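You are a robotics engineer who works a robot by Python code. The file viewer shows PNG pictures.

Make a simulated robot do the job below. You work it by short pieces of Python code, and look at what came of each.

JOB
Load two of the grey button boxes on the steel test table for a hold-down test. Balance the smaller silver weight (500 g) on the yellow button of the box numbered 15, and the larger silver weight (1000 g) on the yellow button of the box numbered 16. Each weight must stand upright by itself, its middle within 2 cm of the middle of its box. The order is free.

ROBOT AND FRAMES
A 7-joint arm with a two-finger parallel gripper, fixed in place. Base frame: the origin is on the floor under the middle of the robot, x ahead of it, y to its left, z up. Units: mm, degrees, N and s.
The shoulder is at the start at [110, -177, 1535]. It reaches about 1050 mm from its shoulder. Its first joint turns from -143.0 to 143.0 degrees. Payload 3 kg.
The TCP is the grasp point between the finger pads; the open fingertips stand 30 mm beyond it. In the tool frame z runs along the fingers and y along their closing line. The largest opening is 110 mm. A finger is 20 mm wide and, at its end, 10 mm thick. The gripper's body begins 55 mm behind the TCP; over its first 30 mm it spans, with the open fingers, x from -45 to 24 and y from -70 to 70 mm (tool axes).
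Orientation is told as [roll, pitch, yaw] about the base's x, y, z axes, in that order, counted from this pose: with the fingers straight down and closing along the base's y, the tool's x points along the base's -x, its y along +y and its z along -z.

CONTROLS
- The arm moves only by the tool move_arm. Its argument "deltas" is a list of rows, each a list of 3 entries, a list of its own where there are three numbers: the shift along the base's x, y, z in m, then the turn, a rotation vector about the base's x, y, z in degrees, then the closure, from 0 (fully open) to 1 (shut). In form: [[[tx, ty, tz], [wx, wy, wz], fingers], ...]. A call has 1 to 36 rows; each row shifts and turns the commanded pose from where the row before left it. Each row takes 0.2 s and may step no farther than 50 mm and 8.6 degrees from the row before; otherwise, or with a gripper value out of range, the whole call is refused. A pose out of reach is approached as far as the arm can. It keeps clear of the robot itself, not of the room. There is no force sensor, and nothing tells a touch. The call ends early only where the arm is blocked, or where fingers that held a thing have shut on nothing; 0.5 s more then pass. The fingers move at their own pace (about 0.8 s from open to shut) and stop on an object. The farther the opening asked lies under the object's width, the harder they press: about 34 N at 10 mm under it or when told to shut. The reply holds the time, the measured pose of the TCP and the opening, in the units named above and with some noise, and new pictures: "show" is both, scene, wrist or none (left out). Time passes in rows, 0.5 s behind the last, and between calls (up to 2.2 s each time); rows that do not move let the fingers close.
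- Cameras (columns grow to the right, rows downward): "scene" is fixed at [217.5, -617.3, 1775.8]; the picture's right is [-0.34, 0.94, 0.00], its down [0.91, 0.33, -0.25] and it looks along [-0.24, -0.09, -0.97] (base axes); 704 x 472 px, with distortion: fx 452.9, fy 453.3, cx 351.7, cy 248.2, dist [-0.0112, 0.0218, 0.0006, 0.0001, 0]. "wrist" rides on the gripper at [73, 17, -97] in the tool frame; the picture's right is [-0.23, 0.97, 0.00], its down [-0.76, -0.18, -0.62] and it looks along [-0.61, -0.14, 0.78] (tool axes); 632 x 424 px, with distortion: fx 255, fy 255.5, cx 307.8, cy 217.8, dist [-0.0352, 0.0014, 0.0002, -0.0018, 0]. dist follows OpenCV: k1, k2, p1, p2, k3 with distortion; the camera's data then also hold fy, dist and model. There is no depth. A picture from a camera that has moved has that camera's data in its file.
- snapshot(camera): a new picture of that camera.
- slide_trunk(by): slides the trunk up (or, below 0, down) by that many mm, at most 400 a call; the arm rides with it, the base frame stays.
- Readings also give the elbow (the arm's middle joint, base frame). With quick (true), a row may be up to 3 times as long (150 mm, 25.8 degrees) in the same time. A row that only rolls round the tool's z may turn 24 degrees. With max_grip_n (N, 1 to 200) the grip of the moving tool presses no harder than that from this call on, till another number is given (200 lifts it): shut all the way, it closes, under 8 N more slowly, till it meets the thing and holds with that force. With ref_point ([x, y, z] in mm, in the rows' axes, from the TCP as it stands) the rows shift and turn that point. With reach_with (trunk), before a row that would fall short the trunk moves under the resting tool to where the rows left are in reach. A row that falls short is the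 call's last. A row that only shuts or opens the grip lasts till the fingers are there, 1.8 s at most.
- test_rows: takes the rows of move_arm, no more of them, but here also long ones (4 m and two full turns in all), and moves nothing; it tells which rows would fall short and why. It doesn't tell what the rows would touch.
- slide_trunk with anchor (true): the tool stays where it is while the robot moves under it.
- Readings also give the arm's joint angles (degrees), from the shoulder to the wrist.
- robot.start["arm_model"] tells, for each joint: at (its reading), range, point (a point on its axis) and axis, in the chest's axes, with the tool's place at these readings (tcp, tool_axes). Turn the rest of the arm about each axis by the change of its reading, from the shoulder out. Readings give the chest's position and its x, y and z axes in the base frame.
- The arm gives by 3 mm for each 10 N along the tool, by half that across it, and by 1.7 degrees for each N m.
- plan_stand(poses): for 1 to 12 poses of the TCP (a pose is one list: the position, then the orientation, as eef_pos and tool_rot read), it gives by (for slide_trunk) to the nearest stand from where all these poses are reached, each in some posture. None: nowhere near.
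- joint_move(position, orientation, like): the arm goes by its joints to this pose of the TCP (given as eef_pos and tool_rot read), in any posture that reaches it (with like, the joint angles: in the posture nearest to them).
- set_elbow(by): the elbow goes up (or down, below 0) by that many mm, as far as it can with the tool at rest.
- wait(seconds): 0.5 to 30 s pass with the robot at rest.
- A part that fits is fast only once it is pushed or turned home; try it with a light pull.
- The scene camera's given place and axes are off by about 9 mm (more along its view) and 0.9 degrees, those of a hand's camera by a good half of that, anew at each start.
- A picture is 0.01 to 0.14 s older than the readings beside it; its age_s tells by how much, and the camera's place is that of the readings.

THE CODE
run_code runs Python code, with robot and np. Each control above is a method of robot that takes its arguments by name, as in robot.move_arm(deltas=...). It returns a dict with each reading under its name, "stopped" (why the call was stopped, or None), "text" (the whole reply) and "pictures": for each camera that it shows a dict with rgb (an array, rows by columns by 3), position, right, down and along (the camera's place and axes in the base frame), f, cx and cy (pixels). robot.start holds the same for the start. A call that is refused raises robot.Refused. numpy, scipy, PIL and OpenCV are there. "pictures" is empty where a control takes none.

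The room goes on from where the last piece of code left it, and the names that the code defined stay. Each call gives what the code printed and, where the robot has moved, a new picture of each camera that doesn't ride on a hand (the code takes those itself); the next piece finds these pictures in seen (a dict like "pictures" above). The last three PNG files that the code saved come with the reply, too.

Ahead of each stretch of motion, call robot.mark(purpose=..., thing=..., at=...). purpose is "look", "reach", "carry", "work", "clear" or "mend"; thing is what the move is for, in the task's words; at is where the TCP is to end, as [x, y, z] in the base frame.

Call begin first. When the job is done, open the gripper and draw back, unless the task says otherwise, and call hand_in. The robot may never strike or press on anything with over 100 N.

Request:
begin()

```text
The code runs in /workdir/runs/start0.
clock: 0.0
eef_pos: [-355.1, -526.2, 1069.2]
tool_rot: [-0.1, -0.1, -0.1]
width: 109.8
joint angles: [98.6, 16.1, 36.3, 13.2, 46.3, -39.4, -139.6]
elbow: [-188.0, -386.0, 1270.2]
trunk travel left (down, up): [-842.0, 48.0]
chest position: [-1.6, -4.2, 1448.7]
chest axes: [[1.0, -0.0004, 0.0013], [0.0004, 1.0, 0.0026], [-0.0013, -0.0026, 1.0]]
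at 0 s; pictures: scene
```

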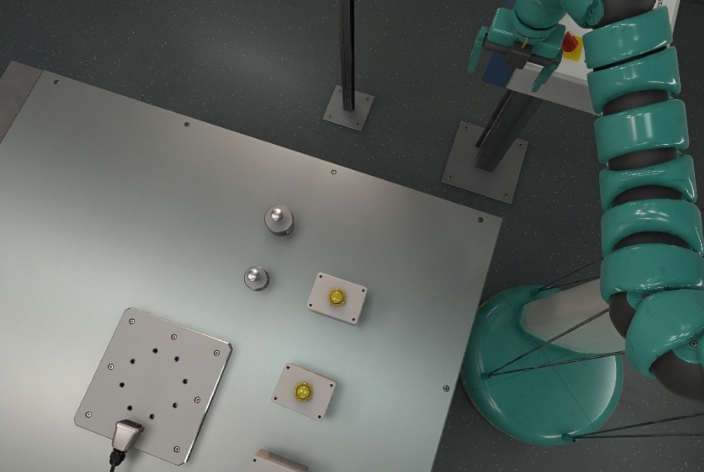

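```python
from PIL import Image
import cv2
print(robot.start.keys())
for k,v in robot.start.items():
    if k!='pictures': print(k, v)
s=robot.snapshot(camera='scene'); w=robot.snapshot(camera='wrist')
ps=s['pictures']['scene']; pw=w['pictures']['wrist']
print({k:v for k,v in ps.items() if k!='rgb'}); print({k:v for k,v in pw.items() if k!='rgb'})
Image.fromarray(ps['rgb']).resize((1408,944),Image.LANCZOS).save('s.png')
Image.fromarray(pw['rgb']).resize((1264,848),Image.LANCZOS).save('w.png')
Image.fromarray(ps['rgb'][180:472,210:410]).resize((800,1168),Image.LANCZOS).save('c.png')
```

```text
dict_keys(['stopped', 'text', 'clock', 'eef_pos', 'tool_rot', 'width', 'joint angles', 'elbow', 'trunk travel left (down, up)', 'chest position', 'chest axes', 'pictures', 'arm_model'])
stopped None
text clock: 0.0
eef_pos: [-355.1, -526.2, 1069.2]
tool_rot: [-0.1, -0.1, -0.1]
width: 109.8
joint angles: [98.6, 16.1, 36.3, 13.2, 46.3, -39.4, -139.6]
elbow: [-188.0, -386.0, 1270.2]
trunk travel left (down, up): [-842.0, 48.0]
chest position: [-1.6, -4.2, 1448.7]
chest axes: [[1.0, -0.0004, 0.0013], [0.0004, 1.0, 0.0026], [-0.0013, -0.0026, 1.0]]
clock 0.0
eef_pos [-355.1, -526.2, 1069.2]
tool_rot [-0.1, -0.1, -0.1]
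width 109.8
joint angles [98.6, 16.1, 36.3, 13.2, 46.3, -39.4, -139.6]
elbow [-188.0, -386.0, 1270.2]
trunk travel left (down, up) [-842.0, 48.0]
chest position [-1.6, -4.2, 1448.7]
chest axes [[1.0, -0.0004, 0.0013], [0.0004, 1.0, 0.0026], [-0.0013, -0.0026, 1.0]]
arm_model {'at': [98.61, 16.09, 36.34, 13.16, 46.3, -39.36, -139.62], 'range': [[-141.0, 141.0], [-24.0, 37.0], [-36.0, 36.0], [-17.0, 37.0], [-164.0, 164.0], [-39.0, 39.0], [-172.0, 172.0]], 'point': [[112.0, -173.2, 85.4], [103.8, -225.9, -117.2], [52.4, -307.2, -195.2], [-187.9, -381.3, -178.1], [-231.7, -418.4, -147.2], [-351.7, -520.4, -181.7], [-351.8, -520.8, -241.7]], 'axis': [[-0.0013, -0.0026, -1.0], [-2.9662, 0.4492, 0.0026], [0.1974, 1.3121, -1.4965], [-0.7474, 3.003, 2.5344], [-0.6717, -0.5683, 0.4753], [-1.9421, 2.2866, -0.0107], [-0.0016, -0.006, -1.0]], 'slides': [False, False, False, False, False, False, False], 'tcp': [-352.0, -521.6, -376.7], 'tool_axes': [[-1.0, 0.0007, 0.0016], [0.0007, 1.0, -0.006], [-0.0016, -0.006, -1.0]]}
{'position': array([ 217.5, -617.3, 1775.8]), 'right': array([-0.3368,  0.9416,  0.    ]), 'down': array([ 0.911 ,  0.3259, -0.2528]), 'along': array([-0.238 , -0.0851, -0.9675]), 'f': 452.9, 'cx': 351.7, 'cy': 248.2, 'fy': 453.3, 'dist': array([-0.0112,  0.0218,  0.0006,  0.0001,  0.    ]), 'model': 'radial', 'age_s': 0.06}
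{'position': array([-428.3, -510. , 1165.8]), 'right': array([2.272e-01, 9.739e-01, 3.000e-04]), 'down': array([ 0.7617, -0.1778,  0.6231]), 'along': array([ 0.6068, -0.1414, -0.7821]), 'f': 255.0, 'cx': 307.8, 'cy': 217.8, 'fy': 255.5, 'dist': array([-0.0352,  0.0014,  0.0002, -0.0018,  0.    ]), 'model': 'radial', 'age_s': 0.041}
at 0 s; pictures: s.png, w.png, c.png
```

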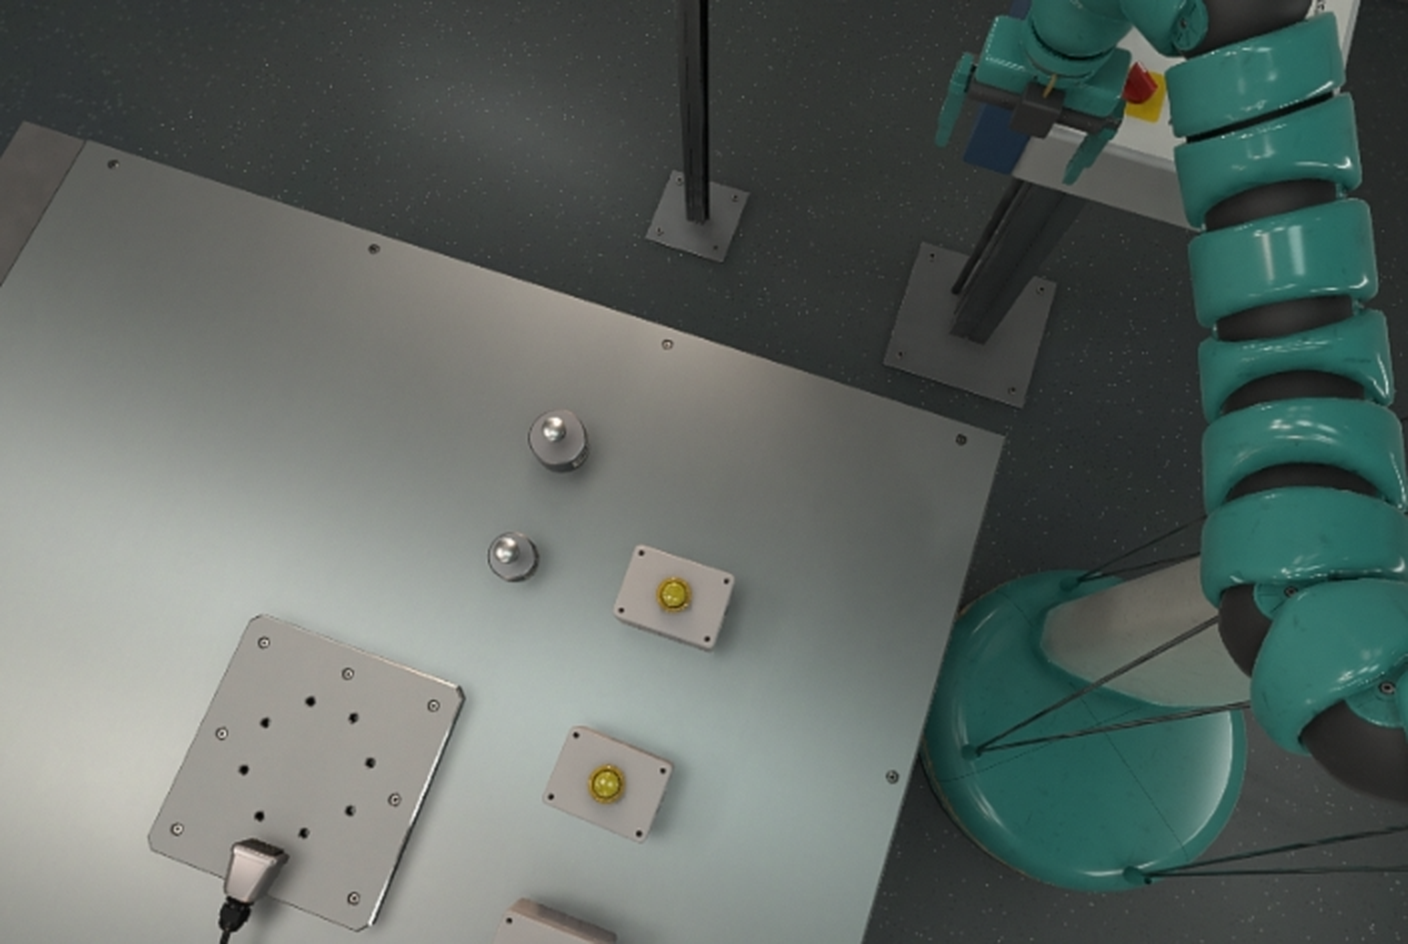

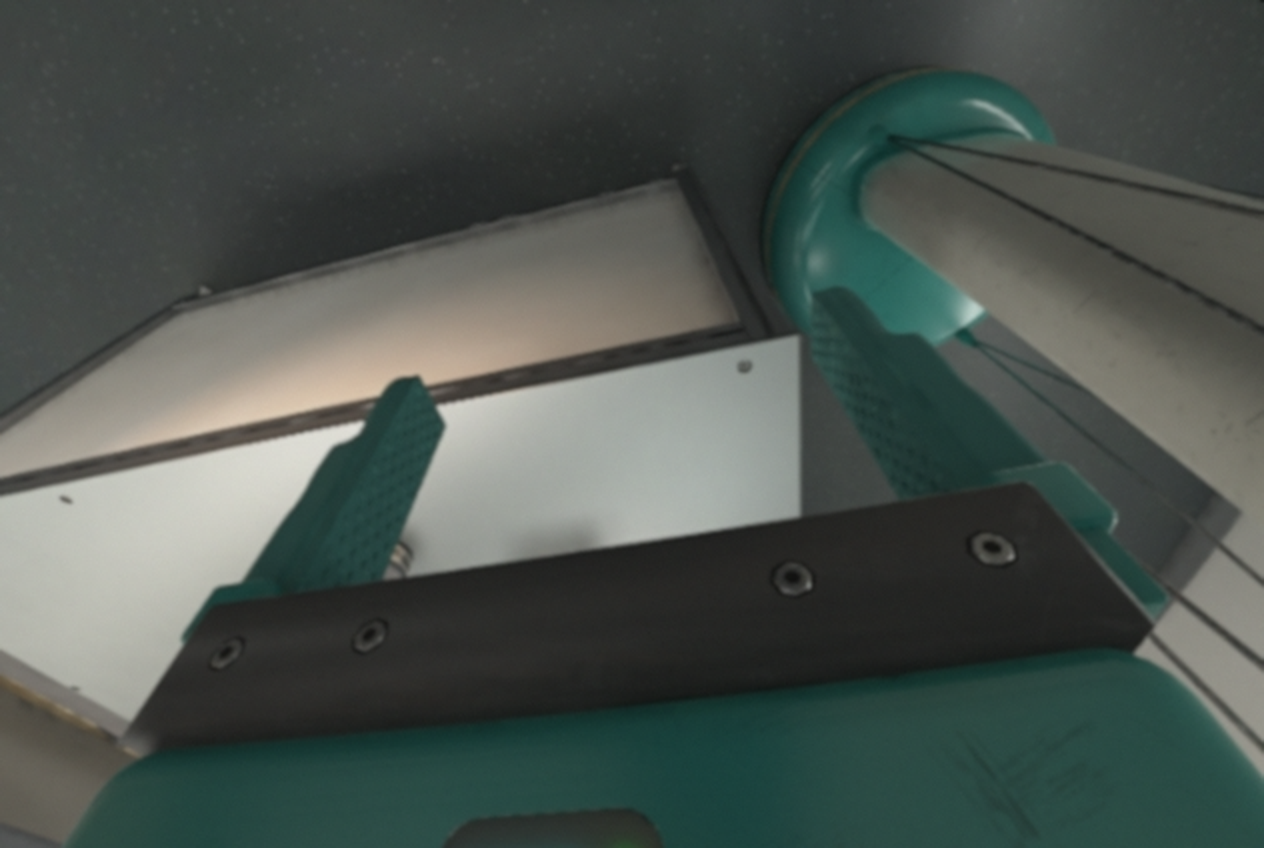

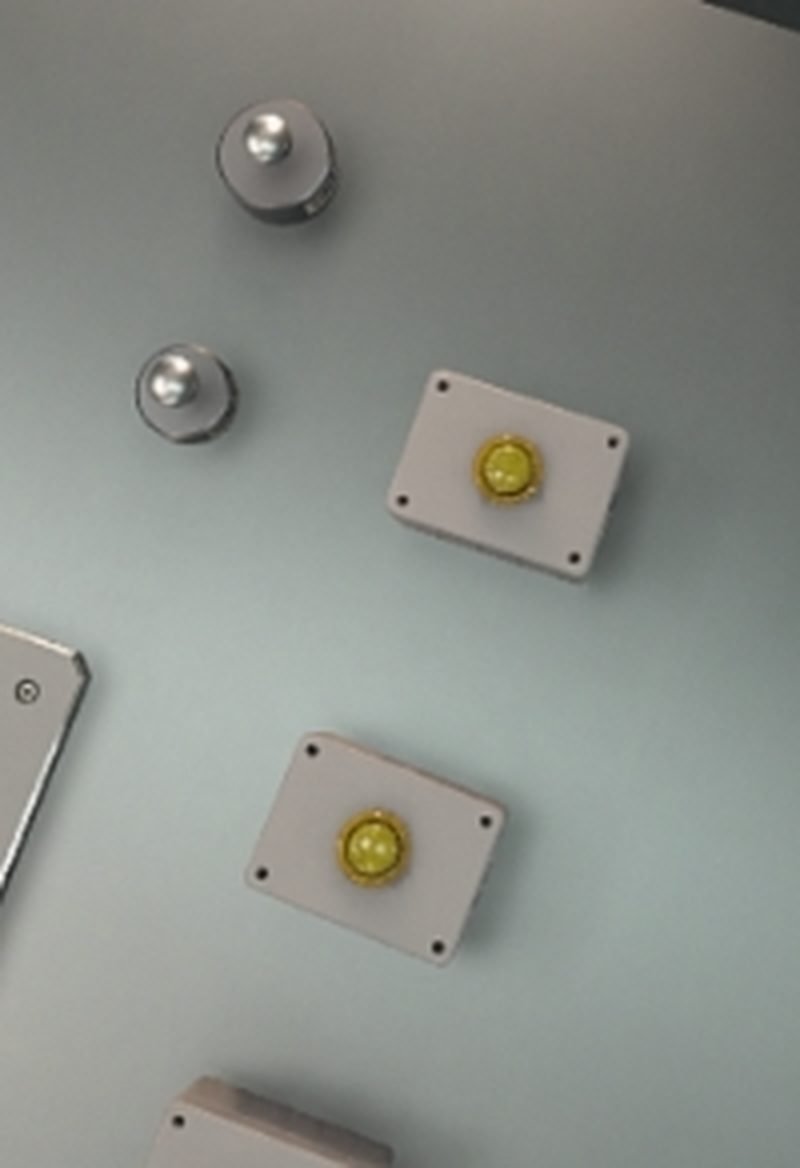

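```python
from scipy.spatial.transform import Rotation as Rot
def K(p): return np.array([[p['f'],0,p['cx']],[0,p.get('fy',p['f']),p['cy']],[0,0,1.]])
def RM(p): return np.array([p['right'],p['down'],p['along']],float)
def ray(p,uv):
    n=cv2.undistortPoints(np.array([[uv]],float),K(p),np.array(p['dist'],float))[0,0]
    d=RM(p).T@np.array([n[0],n[1],1.]); return np.array(p['position'],float), d/np.linalg.norm(d)
def onz(p,uv,z):
    o,d=ray(p,uv); return o+d*(z-o[2])/d[2]
def proj(p,X):
    X=np.atleast_2d(np.array(X,float)); c=(X-np.array(p['position']))@RM(p).T
    return cv2.projectPoints(c,np.zeros(3),np.zeros(3),K(p),np.array(p['dist'],float))[0][:,0]
def tri(obs):
    A=np.zeros((3,3));b=np.zeros(3);R=[]
    for p,uv in obs:
        o,d=ray(p,uv);M=np.eye(3)-np.outer(d,d);A+=M;b+=M@o;R.append((o,M))
    X=np.linalg.solve(A,b);return X,[float(np.linalg.norm(M@(X-o))) for o,M in R]
def crop(p,box,sc,name):
    im=Image.fromarray(p['rgb'] if isinstance(p,dict) else p).crop(box);im.resize((im.width*sc,im.height*sc),Image.BICUBIC).save(name)
np.set_printoptions(precision=2,suppress=True)
print(tri([(ps,(502,217.5)),(pw,(400.5,167.5))]))
print(tri([(ps,(480.3,219.5)),(pw,(372,183))]))
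print(tri([(ps,(186.5,124)),(pw,(33,249.5))]))
for z in (750,800,850):
    print(z,[onz(ps,uv,z+50) for uv in [(279,220),(256.5,278),(337,297),(303,392),(255,460)]])
```

```text
(array([-207.36, -406.13,  794.71]), [1.028546261729095, 1.0285462617291037])
(array([-186.97, -452.24,  792.53]), [2.125568926551663, 2.125568926551783])
(array([ -184.54, -1188.63,   785.93]), [0.42969741165604214, 0.42969741165608477])
750 [array([ -29.2 , -880.38,  800.  ]), array([ 111.13, -876.78,  800.  ]), array([  90.95, -696.35,  800.  ]), array([ 298.86, -694.6 ,  800.  ]), array([ 451.08, -737.73,  800.  ])]
800 [array([ -16.56, -866.9 ,  850.  ]), array([ 116.58, -863.49,  850.  ]), array([  97.44, -692.3 ,  850.  ]), array([ 294.69, -690.64,  850.  ]), array([ 439.12, -731.56,  850.  ])]
850 [array([  -3.92, -853.42,  900.  ]), array([ 122.03, -850.19,  900.  ]), array([ 103.92, -688.25,  900.  ]), array([ 290.52, -686.68,  900.  ]), array([ 427.15, -725.39,  900.  ])]
at 0 s; pictures: none, as the robot has not moved
```

```python
def avg(cam,n=8):
    P=[robot.snapshot(camera=cam)['pictures'][cam] for _ in range(n)]
    p=dict(P[-1]); p['rgb']=np.clip(np.mean([q['rgb'].astype(float) for q in P],0)+.5,0,255).astype(np.uint8)
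    for k in ('position','right','down','along'): p[k]=np.mean([q[k] for q in P],0)
    return p
S0=avg('scene',10); W0=avg('wrist',4)
crop(S0,(295,262,380,335),12,'a.png');crop(S0,(240,350,350,472),9,'b.png');crop(S0,(230,195,310,300),10,'c.png')
```

```text
at 0 s; pictures: a.png, b.png, c.png
```

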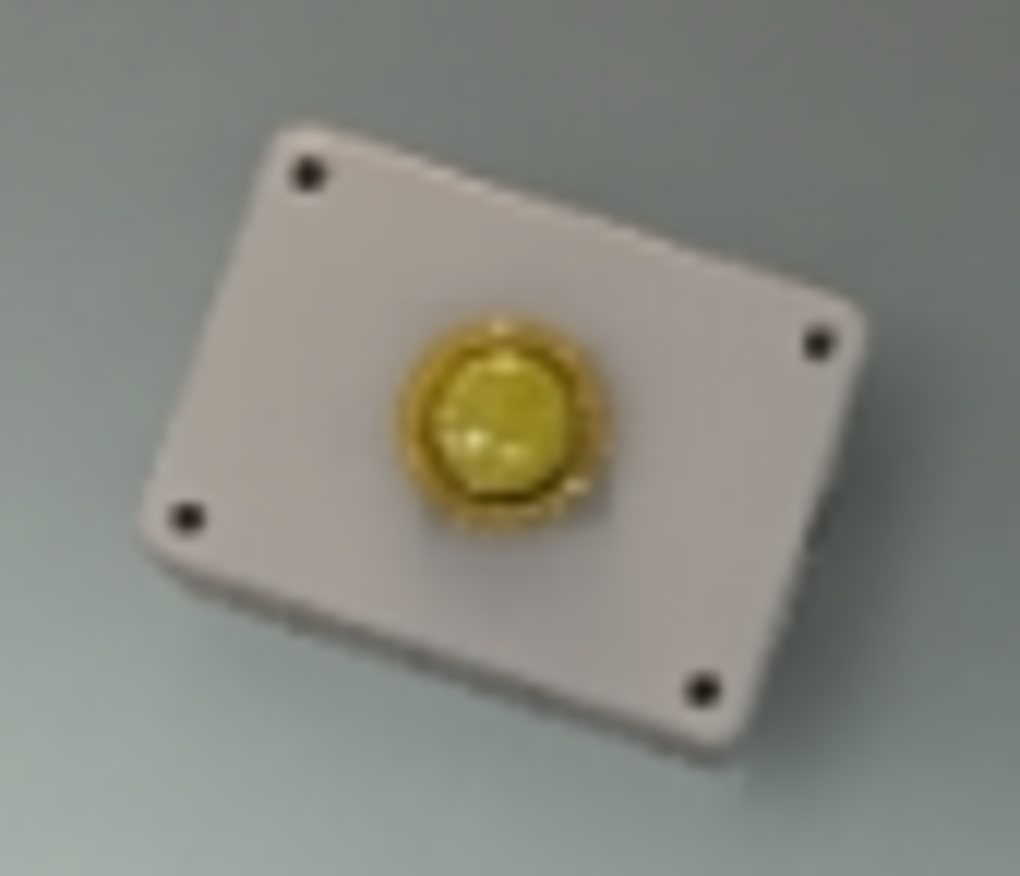

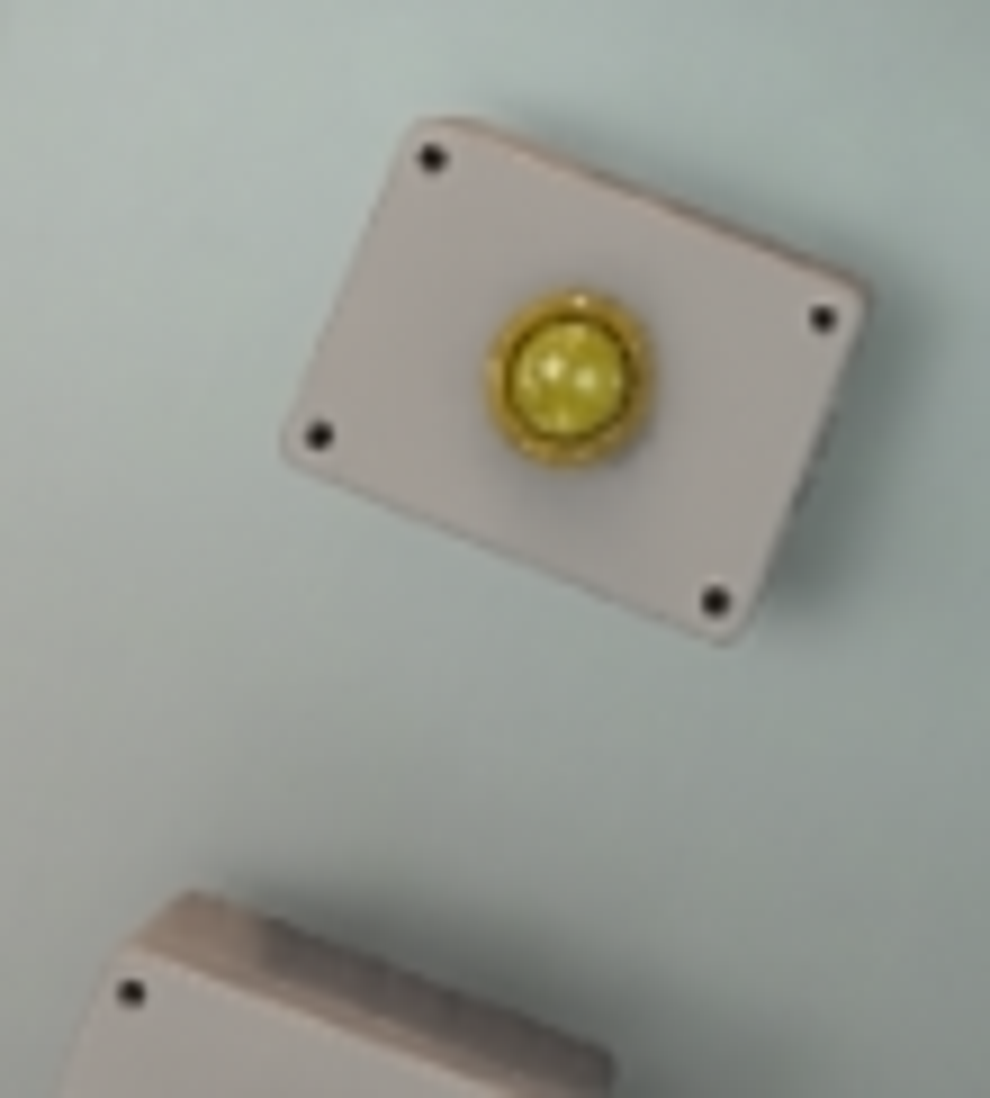

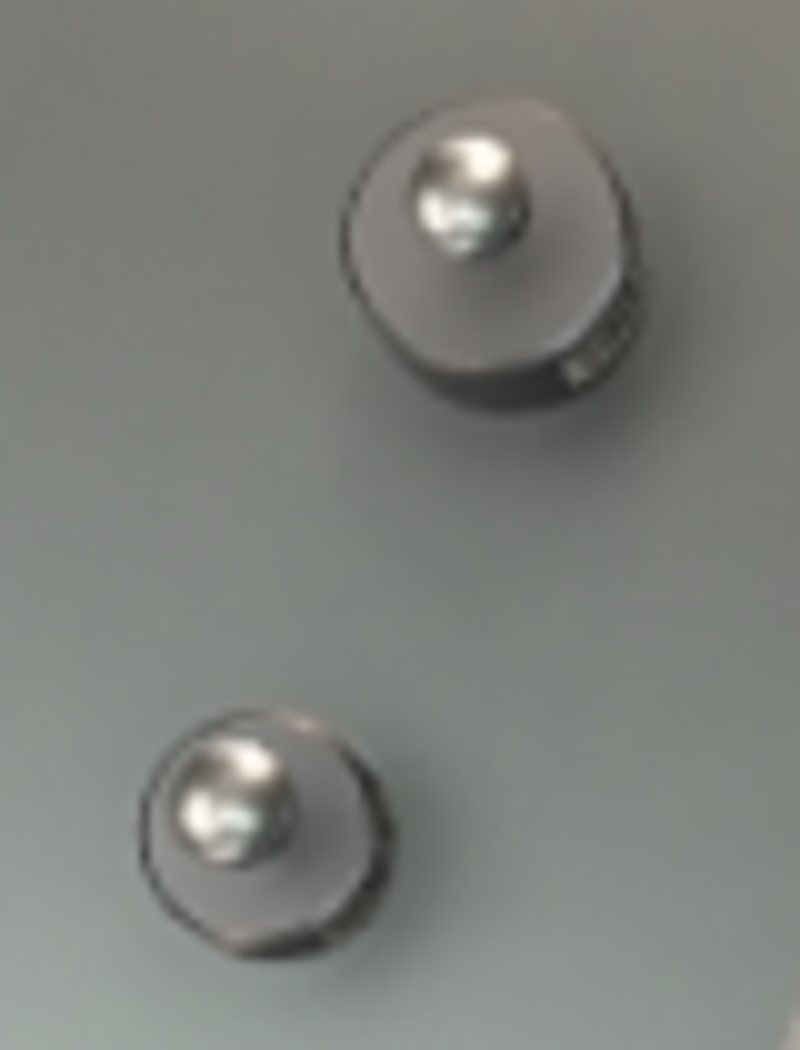

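```python
R0=np.diag([-1.,1,-1])
def Rt(rpy): return Rot.from_euler('xyz',rpy,degrees=True)
def toolM(rpy): return Rt(rpy).as_matrix()@R0
M=toolM(w['tool_rot']); 
camT=M.T@(np.array(pw['position'])-np.array(w['eef_pos'])); camR=RM(pw)@M
print(camT,camR)
def simcam(pos,rpy):
    M=toolM(rpy);p=dict(pw);p['position']=np.array(pos)+M@camT;R=camR@M.T
    p['right'],p['down'],p['along']=R;return p
labs=np.array([[97,-640,815],[295,-638,815],[480,-640,815],[-17,-867,850],[117,-863,850]])
for pos,rpy in [((150,-520,930),(0,-20,-65)),((200,-530,930),(0,-20,-65)),((200,-510,920),(0,-25,-65)),((150,-500,930),(0,-25,-50)),((100,-500,930),(0,-25,-45))]:
    c=simcam(pos,rpy);print(pos,rpy,c['position'],c['along']);print(proj(c,labs).round().tolist())
    rv=(Rt(rpy)*Rt(w['tool_rot']).inv()).as_rotvec(degrees=True)
    print(robot.test_rows(deltas=[[((np.array(pos)-w['eef_pos'])/1000).tolist(),rv.tolist(),0]])['text'])
for yaw in (-90,-60,-30,0):
    print(yaw,robot.plan_stand(poses=[[-17,-867,840,0,0,yaw],[117,-863,835,0,0,yaw],[97,-692,900,0,0,yaw],[295,-690,900,0,0,yaw],[480,-690,900,0,0,yaw]])['text'])
```

```text
Traceback (most recent call last):
  File "code4", line 5, in <module>
    M=toolM(w['tool_rot']);
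            ~^^^^^^^^^^^^
KeyError: 'tool_rot'
at 0 s; pictures: none, as the robot has not moved
```

```python
print(w.keys()); w=robot.start
M=toolM(w['tool_rot']); 
camT=M.T@(np.array(pw['position'])-np.array(w['eef_pos'])); camR=RM(pw)@M
print(camT,camR)
def simcam(pos,rpy):
    M=toolM(rpy);p=dict(pw);p['position']=np.array(pos)+M@camT;R=camR@M.T
    p['right'],p['down'],p['along']=R;return p
labs=np.array([[97,-640,815],[295,-638,815],[480,-640,815],[-17,-867,850],[117,-863,850]])
for pos,rpy in [((150,-520,930),(0,-20,-65)),((200,-530,930),(0,-20,-65)),((200,-510,920),(0,-25,-65)),((150,-500,930),(0,-25,-50)),((100,-500,930),(0,-25,-45))]:
    c=simcam(pos,rpy);print(pos,rpy,c['position'],c['along']);print(proj(c,labs).round().tolist())
    rv=(Rt(rpy)*Rt(w['tool_rot']).inv()).as_rotvec(degrees=True)
    print(robot.test_rows(deltas=[[((np.array(pos)-w['eef_pos'])/1000).tolist(),rv.tolist(),0]])['text'])
for yaw in (-90,-60,-30,0):
    print(yaw,robot.plan_stand(poses=[[-17,-867,840,0,0,yaw],[117,-863,835,0,0,yaw],[97,-692,900,0,0,yaw],[295,-690,900,0,0,yaw],[480,-690,900,0,0,yaw]])['text'])
```

```text
dict_keys(['stopped', 'text', 'taken', 'pictures'])
[ 73.06  15.9  -96.76] [[-0.23  0.97 -0.  ]
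 [-0.76 -0.18 -0.62]
 [-0.61 -0.14  0.78]]
(150, -520, 930) (0, -20, -65) [ 121.41 -421.07  995.93] [ 0.23 -0.82 -0.53]
[[226.0, 182.0], [394.0, 195.0], [507.0, 206.0], [158.0, 284.0], [242.0, 283.0]]
would fall short: row 1 (row 1: joint 3, 6 at its end (1 is at the shoulder); short by 521.0 mm and 67.0 degrees; the last pose is in reach with the trunk moved by -400.0 mm; with reach_with the robot looks for a place from which the rows are in reach)
(200, -530, 930) (0, -20, -65) [ 171.41 -431.07  995.93] [ 0.23 -0.82 -0.53]
[[173.0, 172.0], [360.0, 186.0], [485.0, 199.0], [121.0, 281.0], [211.0, 281.0]]
would fall short: row 1 (row 1: joint 3, 6 at its end (1 is at the shoulder); short by 570.0 mm and 67.0 degrees; another posture of the arm reaches the last pose; with reach_with the robot looks for a place from which the rows are in reach)
(200, -510, 920) (0, -25, -65) [ 169.15 -406.21  976.81] [ 0.25 -0.86 -0.45]
[[171.0, 182.0], [353.0, 190.0], [474.0, 197.0], [124.0, 278.0], [211.0, 275.0]]
would fall short: row 1 (row 1: joint 3, 6 at its end (1 is at the shoulder); short by 572.0 mm and 68.0 degrees; no clear posture reaches the last pose from here; it does with the tool turned by [-6.0, 12.0, -6.0] degrees about the base axes; with reach_with the robot looks for a place from which the rows are in reach)
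(150, -500, 930) (0, -25, -50) [  93.34 -407.73  986.81] [ 0.46 -0.76 -0.45]
[[187.0, 170.0], [346.0, 202.0], [432.0, 221.0], [84.0, 264.0], [183.0, 268.0]]
would fall short: row 1 (row 1: joint 3, 6 at its end (1 is at the shoulder); short by 522.0 mm and 55.0 degrees; the last pose is in reach with the trunk moved by -400.0 mm; with reach_with the robot looks for a place from which the rows are in reach)
(100, -500, 930) (0, -25, -45) [  35.51 -413.02  986.81] [ 0.52 -0.72 -0.45]
[[225.0, 177.0], [360.0, 211.0], [430.0, 231.0], [98.0, 262.0], [195.0, 269.0]]
would fall short: row 1 (row 1: joint 3, 6 at its end (1 is at the shoulder); short by 474.0 mm and 51.0 degrees; another posture of the arm reaches the last pose; with reach_with the robot looks for a place from which the rows are in reach)
-90 by: None
-60 by: None
-30 by: None
0 by: None
at 0 s; pictures: scene
```

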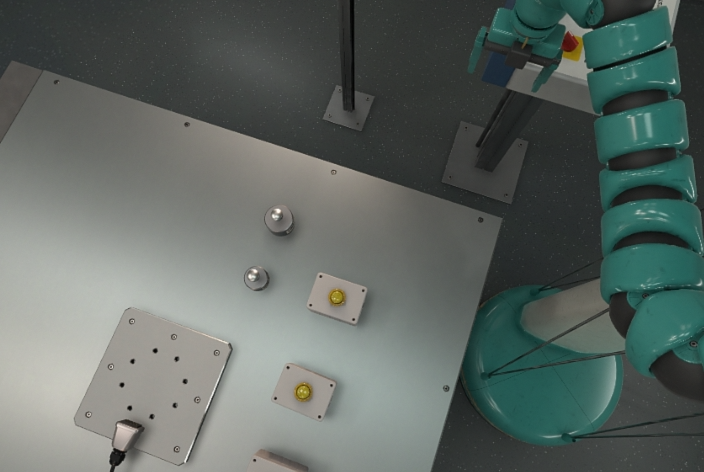

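```python
pts=[[-17,-867,840],[117,-863,835],[97,-692,900],[295,-690,900],[480,-690,900]]
for P in pts:
    print(P,[robot.plan_stand(poses=[P+[0,0,yaw]])['text'] for yaw in (-90,0,90)])
for yaw in (-90,0,90): print(robot.plan_stand(poses=[P+[0,0,yaw] for P in pts[:4]]))
am=robot.start['arm_model']
q0=np.array(am['at']);AX=np.array(am['axis']);PT=np.array(am['point']);RG=np.array(am['range'])
def fk(q,chest=np.array([-1.6,-4.2,1448.7])):
    R=np.eye(3);t=np.zeros(3)
    for i in range(7):
        Ri=Rot.from_rotvec(AX[i]*(q[i]-q0[i]),degrees=True).as_matrix()
        t=t+R@(PT[i]-Ri@PT[i]);R=R@Ri
    C=np.array(robot.start['chest axes']).T
    return chest+C@(R@np.array(am['tcp'])+t), C@R@np.array(am['tool_axes']).T
print(fk(q0)); print(fk(np.zeros(7)))
```

```text
[-17, -867, 840] ['by: None', 'by: None', 'by: None']
[117, -863, 835] ['by: -400.0', 'by: -400.0', 'by: -300.0']
[97, -692, 900] ['by: 0.0', 'by: 0.0', 'by: 0.0']
[295, -690, 900] ['by: -100.0', 'by: -100.0', 'by: -100.0']
[480, -690, 900] ['by: -200.0', 'by: -200.0', 'by: -200.0']
{'stopped': None, 'text': 'by: None', 'by': None, 'pictures': {}}
{'stopped': None, 'text': 'by: None', 'by': None, 'pictures': {}}
{'stopped': None, 'text': 'by: None', 'by': None, 'pictures': {}}
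(array([-353.32, -524.68, 1070.19]), array([[-1.,  0., -0.],
       [ 0.,  1., -0.],
       [ 0., -0., -1.]]))
(array([ 142.99, -216.32,  593.78]), array([[-1.,  0., -0.],
       [ 0.,  1., -0.],
       [ 0., -0., -1.]]))
at 0 s; pictures: scene
```

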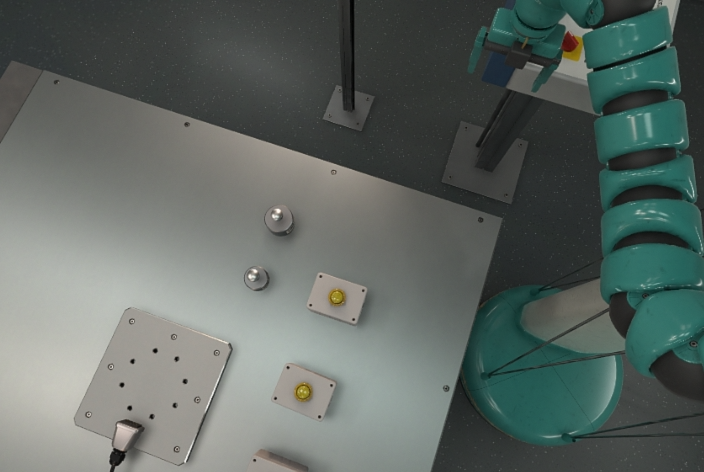

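```python
for pitch in (-10,-15,-20,-25,-30):
    print(pitch,[robot.plan_stand(poses=[P+[0,pitch,-90]])['text'] for P in pts], robot.plan_stand(poses=[P+[0,pitch,-90] for P in pts])['text'])
def rows_between(wps,start,g=0):
    p,r=np.array(start[0],float),Rt(start[1]);rows=[]
    for pos,rpy in wps:
        rows.append([((np.array(pos)-p)/1000).tolist(),(Rt(rpy)*r.inv()).as_rotvec(degrees=True).tolist(),g]);p,r=np.array(pos,float),Rt(rpy)
    return rows
st=(w['eef_pos'],w['tool_rot'])
for wps in [[((-250,-620,1020),(0,0,-20)),((-50,-620,960),(0,-15,-55)),((170,-560,930),(0,-25,-75))],
            [((-250,-620,1020),(-5,0,-20)),((-50,-620,960),(-5,-15,-55)),((170,-540,930),(0,-25,-75))],
            [((-250,-560,980),(-5,0,-20)),((-50,-550,930),(-5,-15,-55)),((170,-540,910),(0,-25,-75))],
            [((-250,-560,980),(-5,0,-20)),((-50,-550,930),(-5,-10,-55)),((170,-540,910),(0,-15,-75))]]:
    print(robot.test_rows(deltas=rows_between(wps,st)))
```

```text
-10 ['by: -400.0', 'by: -300.0', 'by: 0.0', 'by: 0.0', 'by: -200.0'] by: -200.0
-15 ['by: -300.0', 'by: -300.0', 'by: 0.0', 'by: 0.0', 'by: -100.0'] by: -200.0
-20 ['by: -300.0', 'by: -300.0', 'by: 0.0', 'by: 0.0', 'by: -100.0'] by: -200.0
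-25 ['by: -300.0', 'by: -200.0', 'by: 0.0', 'by: 0.0', 'by: -100.0'] by: -200.0
-30 ['by: -200.0', 'by: -200.0', 'by: 0.0', 'by: 0.0', 'by: -100.0'] by: -200.0
{'stopped': None, 'text': 'every row is in reach', 'every row is in reach': '', 'pictures': {}}
{'stopped': None, 'text': 'every row is in reach', 'every row is in reach': '', 'pictures': {}}
{'stopped': None, 'text': 'every row is in reach', 'every row is in reach': '', 'pictures': {}}
{'stopped': None, 'text': 'every row is in reach', 'every row is in reach': '', 'pictures': {}}
at 0 s; pictures: scene
```

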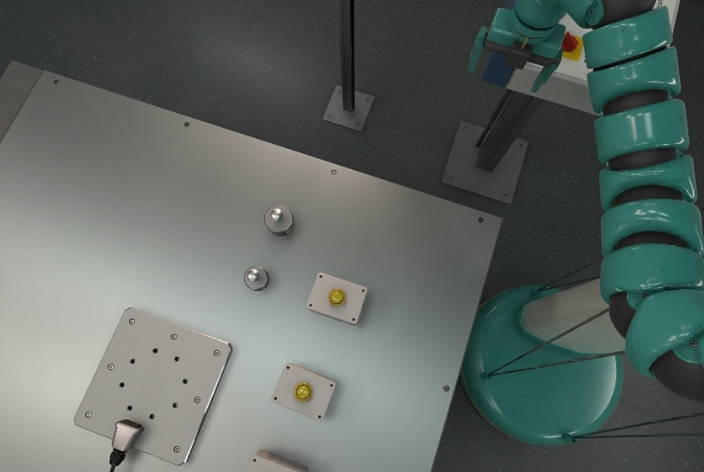

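```python
print([onz(S0,uv,845) for uv in [(254.2,459.8),(287.5,367.1),(330.9,384.9),(319,416.3),(275,398),(320.3,276),(362.7,290.1),(353.1,319),(310.1,304.7)]])
mask=np.zeros((424,632),np.uint8)
cv2.fillPoly(mask,[np.array([(30,424),(60,370),(95,310),(125,290),(200,188),(222,210),(195,290),(450,250),(403,160),(410,142),(460,165),(520,230),(557,250),(585,300),(632,400),(632,424)])],1)
dt=cv2.distanceTransform(1-mask,cv2.DIST_L2,3)
L=np.array([[97,-638,817],[295,-638,817],[470,-660,817]])
res=[]
for x in range(100,300,20):
  for y in (-520,-540,-560,-580):
    for z in (910,930,950):
      for pit in (-20,-25,-30,-35):
        for yaw in range(-100,-40,5):
          c=simcam((x,y,z),(0,pit,yaw));sc=[];ok=True
          for l in L:
            u=proj(c,[l+[-20,0,-14],l+[20,0,-14],l+[20,0,14],l+[-20,0,14]])
            if (u<5).any() or (u[:,0]>625).any() or (u[:,1]>420).any(): ok=False;break
            if min(dt[int(b),int(a)] for a,b in u)<6: ok=False;break
            sc.append(cv2.contourArea(u.astype(np.float32))**.5)
          if ok: res.append((round(min(sc),1),x,y,z,pit,yaw,np.round(sc).tolist()))
for x in range(100,300,20):
    print(sorted([r for r in res if r[1]==x])[::-1][:3])
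```

```text
[array([ 440.5 , -733.74,  845.  ]), array([ 261.44, -737.17,  845.  ]), array([ 264.13, -644.11,  845.  ]), array([ 326.55, -645.57,  845.  ]), array([ 324.03, -738.57,  845.  ]), array([  67.15, -740.77,  845.  ]), array([  65.34, -647.46,  845.  ]), array([ 128.06, -646.22,  845.  ]), array([ 130.37, -739.34,  845.  ])]
[(24.2, 100, -520, 910, -35, -80, [31.0, 29.0, 24.0]), (23.8, 100, -540, 950, -35, -80, [30.0, 28.0, 24.0]), (23.5, 100, -520, 930, -35, -80, [30.0, 28.0, 24.0])]
[(25.6, 120, -540, 910, -35, -80, [33.0, 31.0, 26.0]), (25.4, 120, -520, 950, -30, -85, [27.0, 28.0, 25.0]), (25.2, 120, -560, 950, -35, -80, [33.0, 30.0, 25.0])]
[(27.2, 140, -520, 930, -35, -85, [29.0, 30.0, 27.0]), (26.5, 140, -560, 930, -35, -80, [34.0, 32.0, 26.0]), (26.4, 140, -520, 950, -35, -85, [28.0, 29.0, 26.0])]
[(28.9, 160, -540, 930, -35, -85, [31.0, 32.0, 29.0]), (28.2, 160, -580, 930, -35, -80, [37.0, 34.0, 28.0]), (28.0, 160, -540, 930, -30, -85, [30.0, 31.0, 28.0])]
[(30.8, 180, -560, 930, -35, -85, [33.0, 34.0, 31.0]), (29.7, 180, -560, 950, -35, -85, [31.0, 33.0, 30.0]), (29.7, 180, -560, 930, -30, -85, [31.0, 33.0, 30.0])]
[(32.9, 200, -580, 930, -35, -85, [35.0, 37.0, 33.0]), (32.2, 200, -560, 910, -35, -85, [34.0, 36.0, 32.0]), (31.6, 200, -580, 950, -35, -85, [33.0, 35.0, 32.0])]
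[(34.5, 220, -580, 910, -35, -85, [36.0, 39.0, 35.0]), (33.3, 220, -580, 910, -30, -85, [34.0, 37.0, 33.0]), (33.2, 220, -580, 930, -35, -85, [34.0, 37.0, 33.0])]
[(34.8, 240, -580, 910, -35, -85, [35.0, 39.0, 35.0]), (33.4, 240, -580, 930, -35, -85, [34.0, 37.0, 33.0]), (33.4, 240, -580, 910, -30, -85, [33.0, 37.0, 34.0])]
[(34.6, 260, -580, 910, -35, -85, [35.0, 38.0, 35.0]), (33.1, 260, -580, 930, -35, -85, [33.0, 37.0, 34.0]), (32.9, 260, -580, 910, -30, -85, [33.0, 37.0, 34.0])]
[(34.0, 280, -580, 910, -35, -85, [34.0, 38.0, 35.0]), (32.6, 280, -580, 930, -35, -85, [33.0, 37.0, 34.0]), (32.4, 280, -580, 910, -30, -85, [32.0, 36.0, 34.0])]
at 0 s; pictures: none, as the robot has not moved
```

```python
from scipy.interpolate import CubicSpline, PchipInterpolator
def path(start,wps,g,vmax=42,wmax=7.0,g0=None,ramp=3):
    P=np.array([start[0]]+[a for a,b in wps],float);E=np.array([start[1]]+[b for a,b in wps],float)
    d=np.r_[0,np.cumsum(np.maximum(np.linalg.norm(np.diff(P,axis=0),axis=1),1e-3)**.7)]
    s=np.linspace(0,d[-1],600);Ps=PchipInterpolator(d,P)(s);Es=PchipInterpolator(d,E)(s);Rs=Rt(Es)
    c=np.r_[0,np.cumsum(np.maximum(np.linalg.norm(np.diff(Ps,axis=0),axis=1)/vmax,np.degrees((Rs[1:]*Rs[:-1].inv()).magnitude())/wmax))]
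    n=1
    while True:
        v=np.minimum(1,np.minimum(np.arange(1,n+1),np.arange(n,0,-1))/ramp)
        if v.sum()>=c[-1]:break
        n+=1
    u=np.cumsum(v)/v.sum()*c[-1]
    out=[([np.interp(a,c,Ps[:,i]) for i in range(3)],[np.interp(a,c,Es[:,i]) for i in range(3)]) for a in u]
    return rows_between(out,start,g)
def show(r): print(r['text'])
cmd=(np.array(w['eef_pos']),np.array(w['tool_rot']))
wps=[((-250,-575,1000),(-5,-2,-20)),((-50,-565,945),(-5,-17,-55)),((160,-540,930),(0,-30,-85))]
rows=path(cmd,wps,0);print(len(rows));t=robot.test_rows(deltas=rows);print(t['text'])
if t['text'].startswith('every'):
    robot.mark(purpose='look',thing='numbers on the grey button boxes, on the way to the weights',at=[160,-540,930])
    r=robot.move_arm(deltas=rows);show(r);cmd=wps[-1]
    W1=avg('wrist',6);r1=r;crop(W1,(0,0,632,424),2,'w.png')
```

```text
16
would fall short: row 14, 15, 16 (row 14: the arm would meet the robot's body; short by 30.0 mm and 4.0 degrees; no clear posture reaches the last pose from here; it does with the tool turned by [-1.0, 13.0, -7.0] degrees about the base axes; with reach_with the robot looks for a place from which the rows are in reach)
at 0 s; pictures: scene
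```

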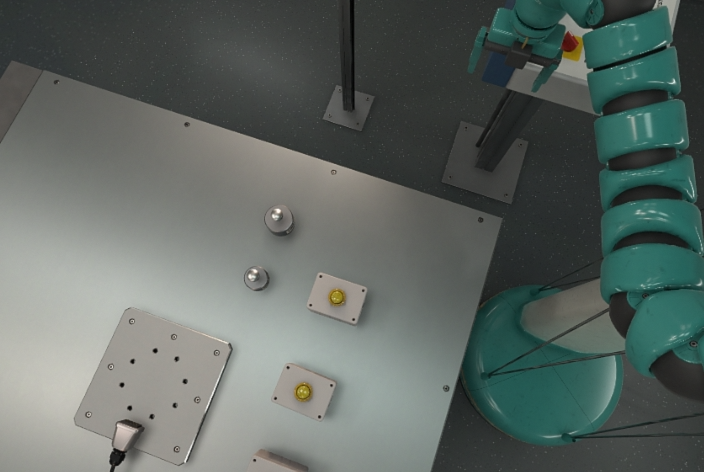

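```python
for rr in sorted([r for r in res if r[1]<=200 and r[2]<=-560 and r[4]>=-30])[::-1][:14]:
    _,x,y,z,pit,yaw,sc=rr
    wps=[((-250,-590,1005),(-3,-2,-20)),((-50,-600,950),(-3,-15,-55)),((x,y,z),(0,pit,yaw))]
    print(rr,robot.test_rows(deltas=path(cmd,wps,0))['text'][:90])
```

```text
(31.5, 200, -580, 930, -30, -85, [33.0, 35.0, 31.0]) every row is in reach
(31.2, 200, -560, 910, -30, -85, [32.0, 34.0, 31.0]) every row is in reach
(30.3, 200, -580, 930, -25, -85, [31.0, 33.0, 30.0]) every row is in reach
(30.1, 200, -580, 950, -30, -85, [31.0, 33.0, 30.0]) every row is in reach
(29.9, 200, -560, 930, -30, -85, [31.0, 33.0, 30.0]) every row is in reach
(29.7, 180, -560, 930, -30, -85, [31.0, 33.0, 30.0]) every row is in reach
(29.3, 200, -580, 910, -30, -80, [36.0, 35.0, 29.0]) every row is in reach
(29.1, 200, -580, 930, -20, -85, [29.0, 31.0, 29.0]) every row is in reach
(28.9, 200, -560, 930, -25, -85, [29.0, 31.0, 29.0]) every row is in reach
(28.7, 200, -580, 950, -25, -85, [29.0, 31.0, 29.0]) every row is in reach
(28.6, 200, -560, 950, -30, -85, [29.0, 31.0, 29.0]) would fall short: row 16 (row 16: joint 3, 4 at its end (1 is at the shoulder); short by 1
(28.5, 180, -580, 950, -25, -85, [29.0, 31.0, 28.0]) every row is in reach
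(28.4, 180, -560, 950, -30, -85, [30.0, 31.0, 28.0]) would fall short: row 16, 17 (row 16: joint 3, 4 at its end (1 is at the shoulder); short 
(28.1, 200, -580, 930, -30, -80, [34.0, 33.0, 28.0]) every row is in reach
at 0 s; pictures: scene
```

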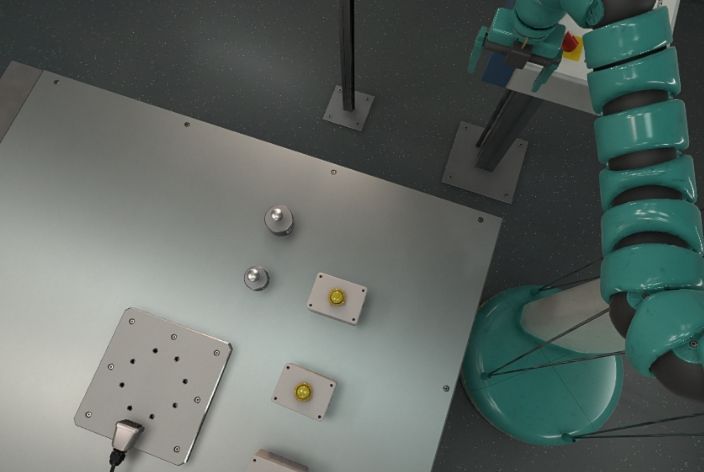

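```python
wps=[((-250,-580,1005),(-3,-2,-20)),((-50,-585,952),(-3,-15,-55)),((185,-580,940),(0,-25,-85))]
rows=path(cmd,wps,0);print(len(rows));t=robot.test_rows(deltas=rows);print(t['text'])
if t['text'].startswith('every'):
    robot.mark(purpose='look',thing='numbers on the grey button boxes, on the way to the weights',at=[185,-580,940])
    r=robot.move_arm(deltas=rows);show(r);cmd=wps[-1]
    W1=avg('wrist',6);r1=r;crop(W1,(0,0,632,424),2,'w.png');S1=avg('scene',4)
```

```text
17
every row is in reach
clock: 4.0
eef_pos: [188.7, -579.1, 936.8]
tool_rot: [-0.1, -25.1, -85.1]
width: 109.8
joint angles: [78.8, -1.9, 21.5, 35.5, 34.2, -33.9, 38.4]
elbow: [30.5, -328.9, 1091.6]
joints allow a turn about the tool's z of: [210.0, -220.0]
trunk travel left (down, up): [-842.0, 48.0]
chest position: [0.2, -3.5, 1450.4]
chest axes: [[1.0, 0.0, -0.0001], [0.0, 1.0, 0.0021], [0.0001, -0.0021, 1.0]]
at 4 s; pictures: scene, w.png
```

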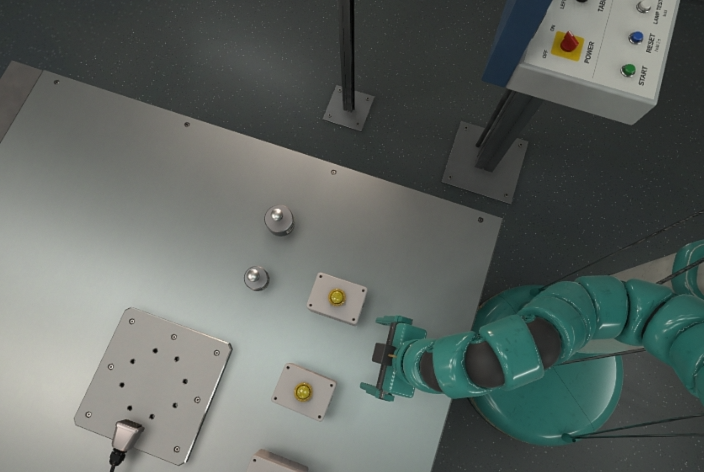

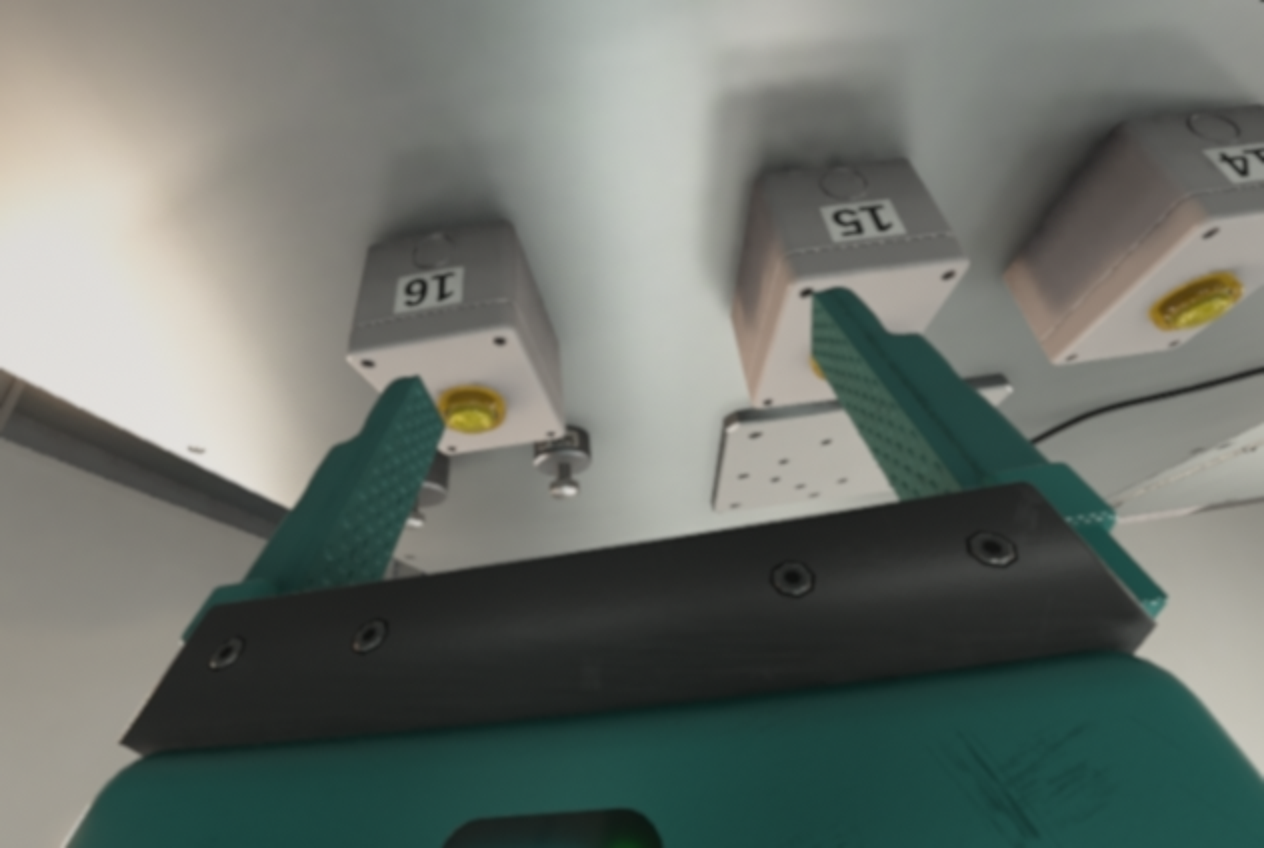

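```python
def dark(p,uv,rad=4):
    g=p['rgb'].astype(float).mean(2);u,v=uv
    for _ in range(4):
        yy,xx=np.mgrid[int(round(v))-rad-1:int(round(v))+rad+2,int(round(u))-rad-1:int(round(u))+rad+2]
        a=g[yy,xx];m=np.hypot(xx-u,yy-v)<=rad
        th=(np.percentile(a[m],85)*.6+a[m].min()*.4);wt=np.clip(th-a,0,None)*m
        u,v=(wt*xx).sum()/wt.sum(),(wt*yy).sum()/wt.sum()
    return np.array([u,v])
pairs={'a1':((362.3,290),(183.3,181.3)),'a2':((353,319),(249.6,170.3)),'a3':((310,304.7),(275,216.7)),'a4':((320.3,276),(225.6,224)),
'b1':((331,385),(403.3,146)),'b2':((319,416.3),(474,137)),'b4':((287.5,367),(383.6,200.6)),'c4':((254.2,459.8),(535.5,178.3))}
OBS={}
for k,(a,b) in pairs.items():
    a=dark(S0,a,3);b=dark(W1,b,3);OBS[k]=[('S0',a),('W1',b)];print(k,a,b,tri([(S0,a),(W1,b)]))
crop(W1,(195,180,315,270),10,'a.png');crop(W1,(530,110,632,190),10,'b.png')
print(tri([(S0,(253.2,274.7)),(W1,(282,244))]))
```

```text
a1 [362.67 290.27] [183.44 181.3 ] (array([  68.53, -648.78,  846.63]), [2.905115356904239, 2.905115356904217])
a2 [353.17 319.07] [249.48 170.16] (array([ 131.85, -646.85,  848.13]), [3.5159331397060174, 3.515933139706005])
a3 [310.28 304.59] [277.01 221.6 ] (array([ 134.95, -738.19,  856.6 ]), [3.8471087725987023, 3.847108772598689])
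a4 [320.28 276.06] [225.48 226.56] (array([  70.82, -740.77,  851.78]), [2.595526260489173, 2.5955262604892377])
b1 [330.93 384.9 ] [403.07 145.87] (array([ 266.6 , -642.72,  852.42]), [3.0584387226917866, 3.0584387226918683])
b2 [319.   416.37] [473.77 137.23] (array([ 327.37, -644.15,  853.15]), [1.9987628448379953, 1.998762844837789])
b4 [287.54 367.1 ] [383.44 200.85] (array([ 263.67, -735.65,  851.2 ]), [2.6397896826382765, 2.639789682638235])
c4 [254.26 459.74] [535.18 178.42] (array([ 439.29, -732.25,  852.16]), [0.835196788292465, 0.8351967882923432])
(array([ 112.94, -878.81,  829.25]), [2.8708963455817065, 2.8708963455816714])
at 4 s; pictures: a.png, b.png
```

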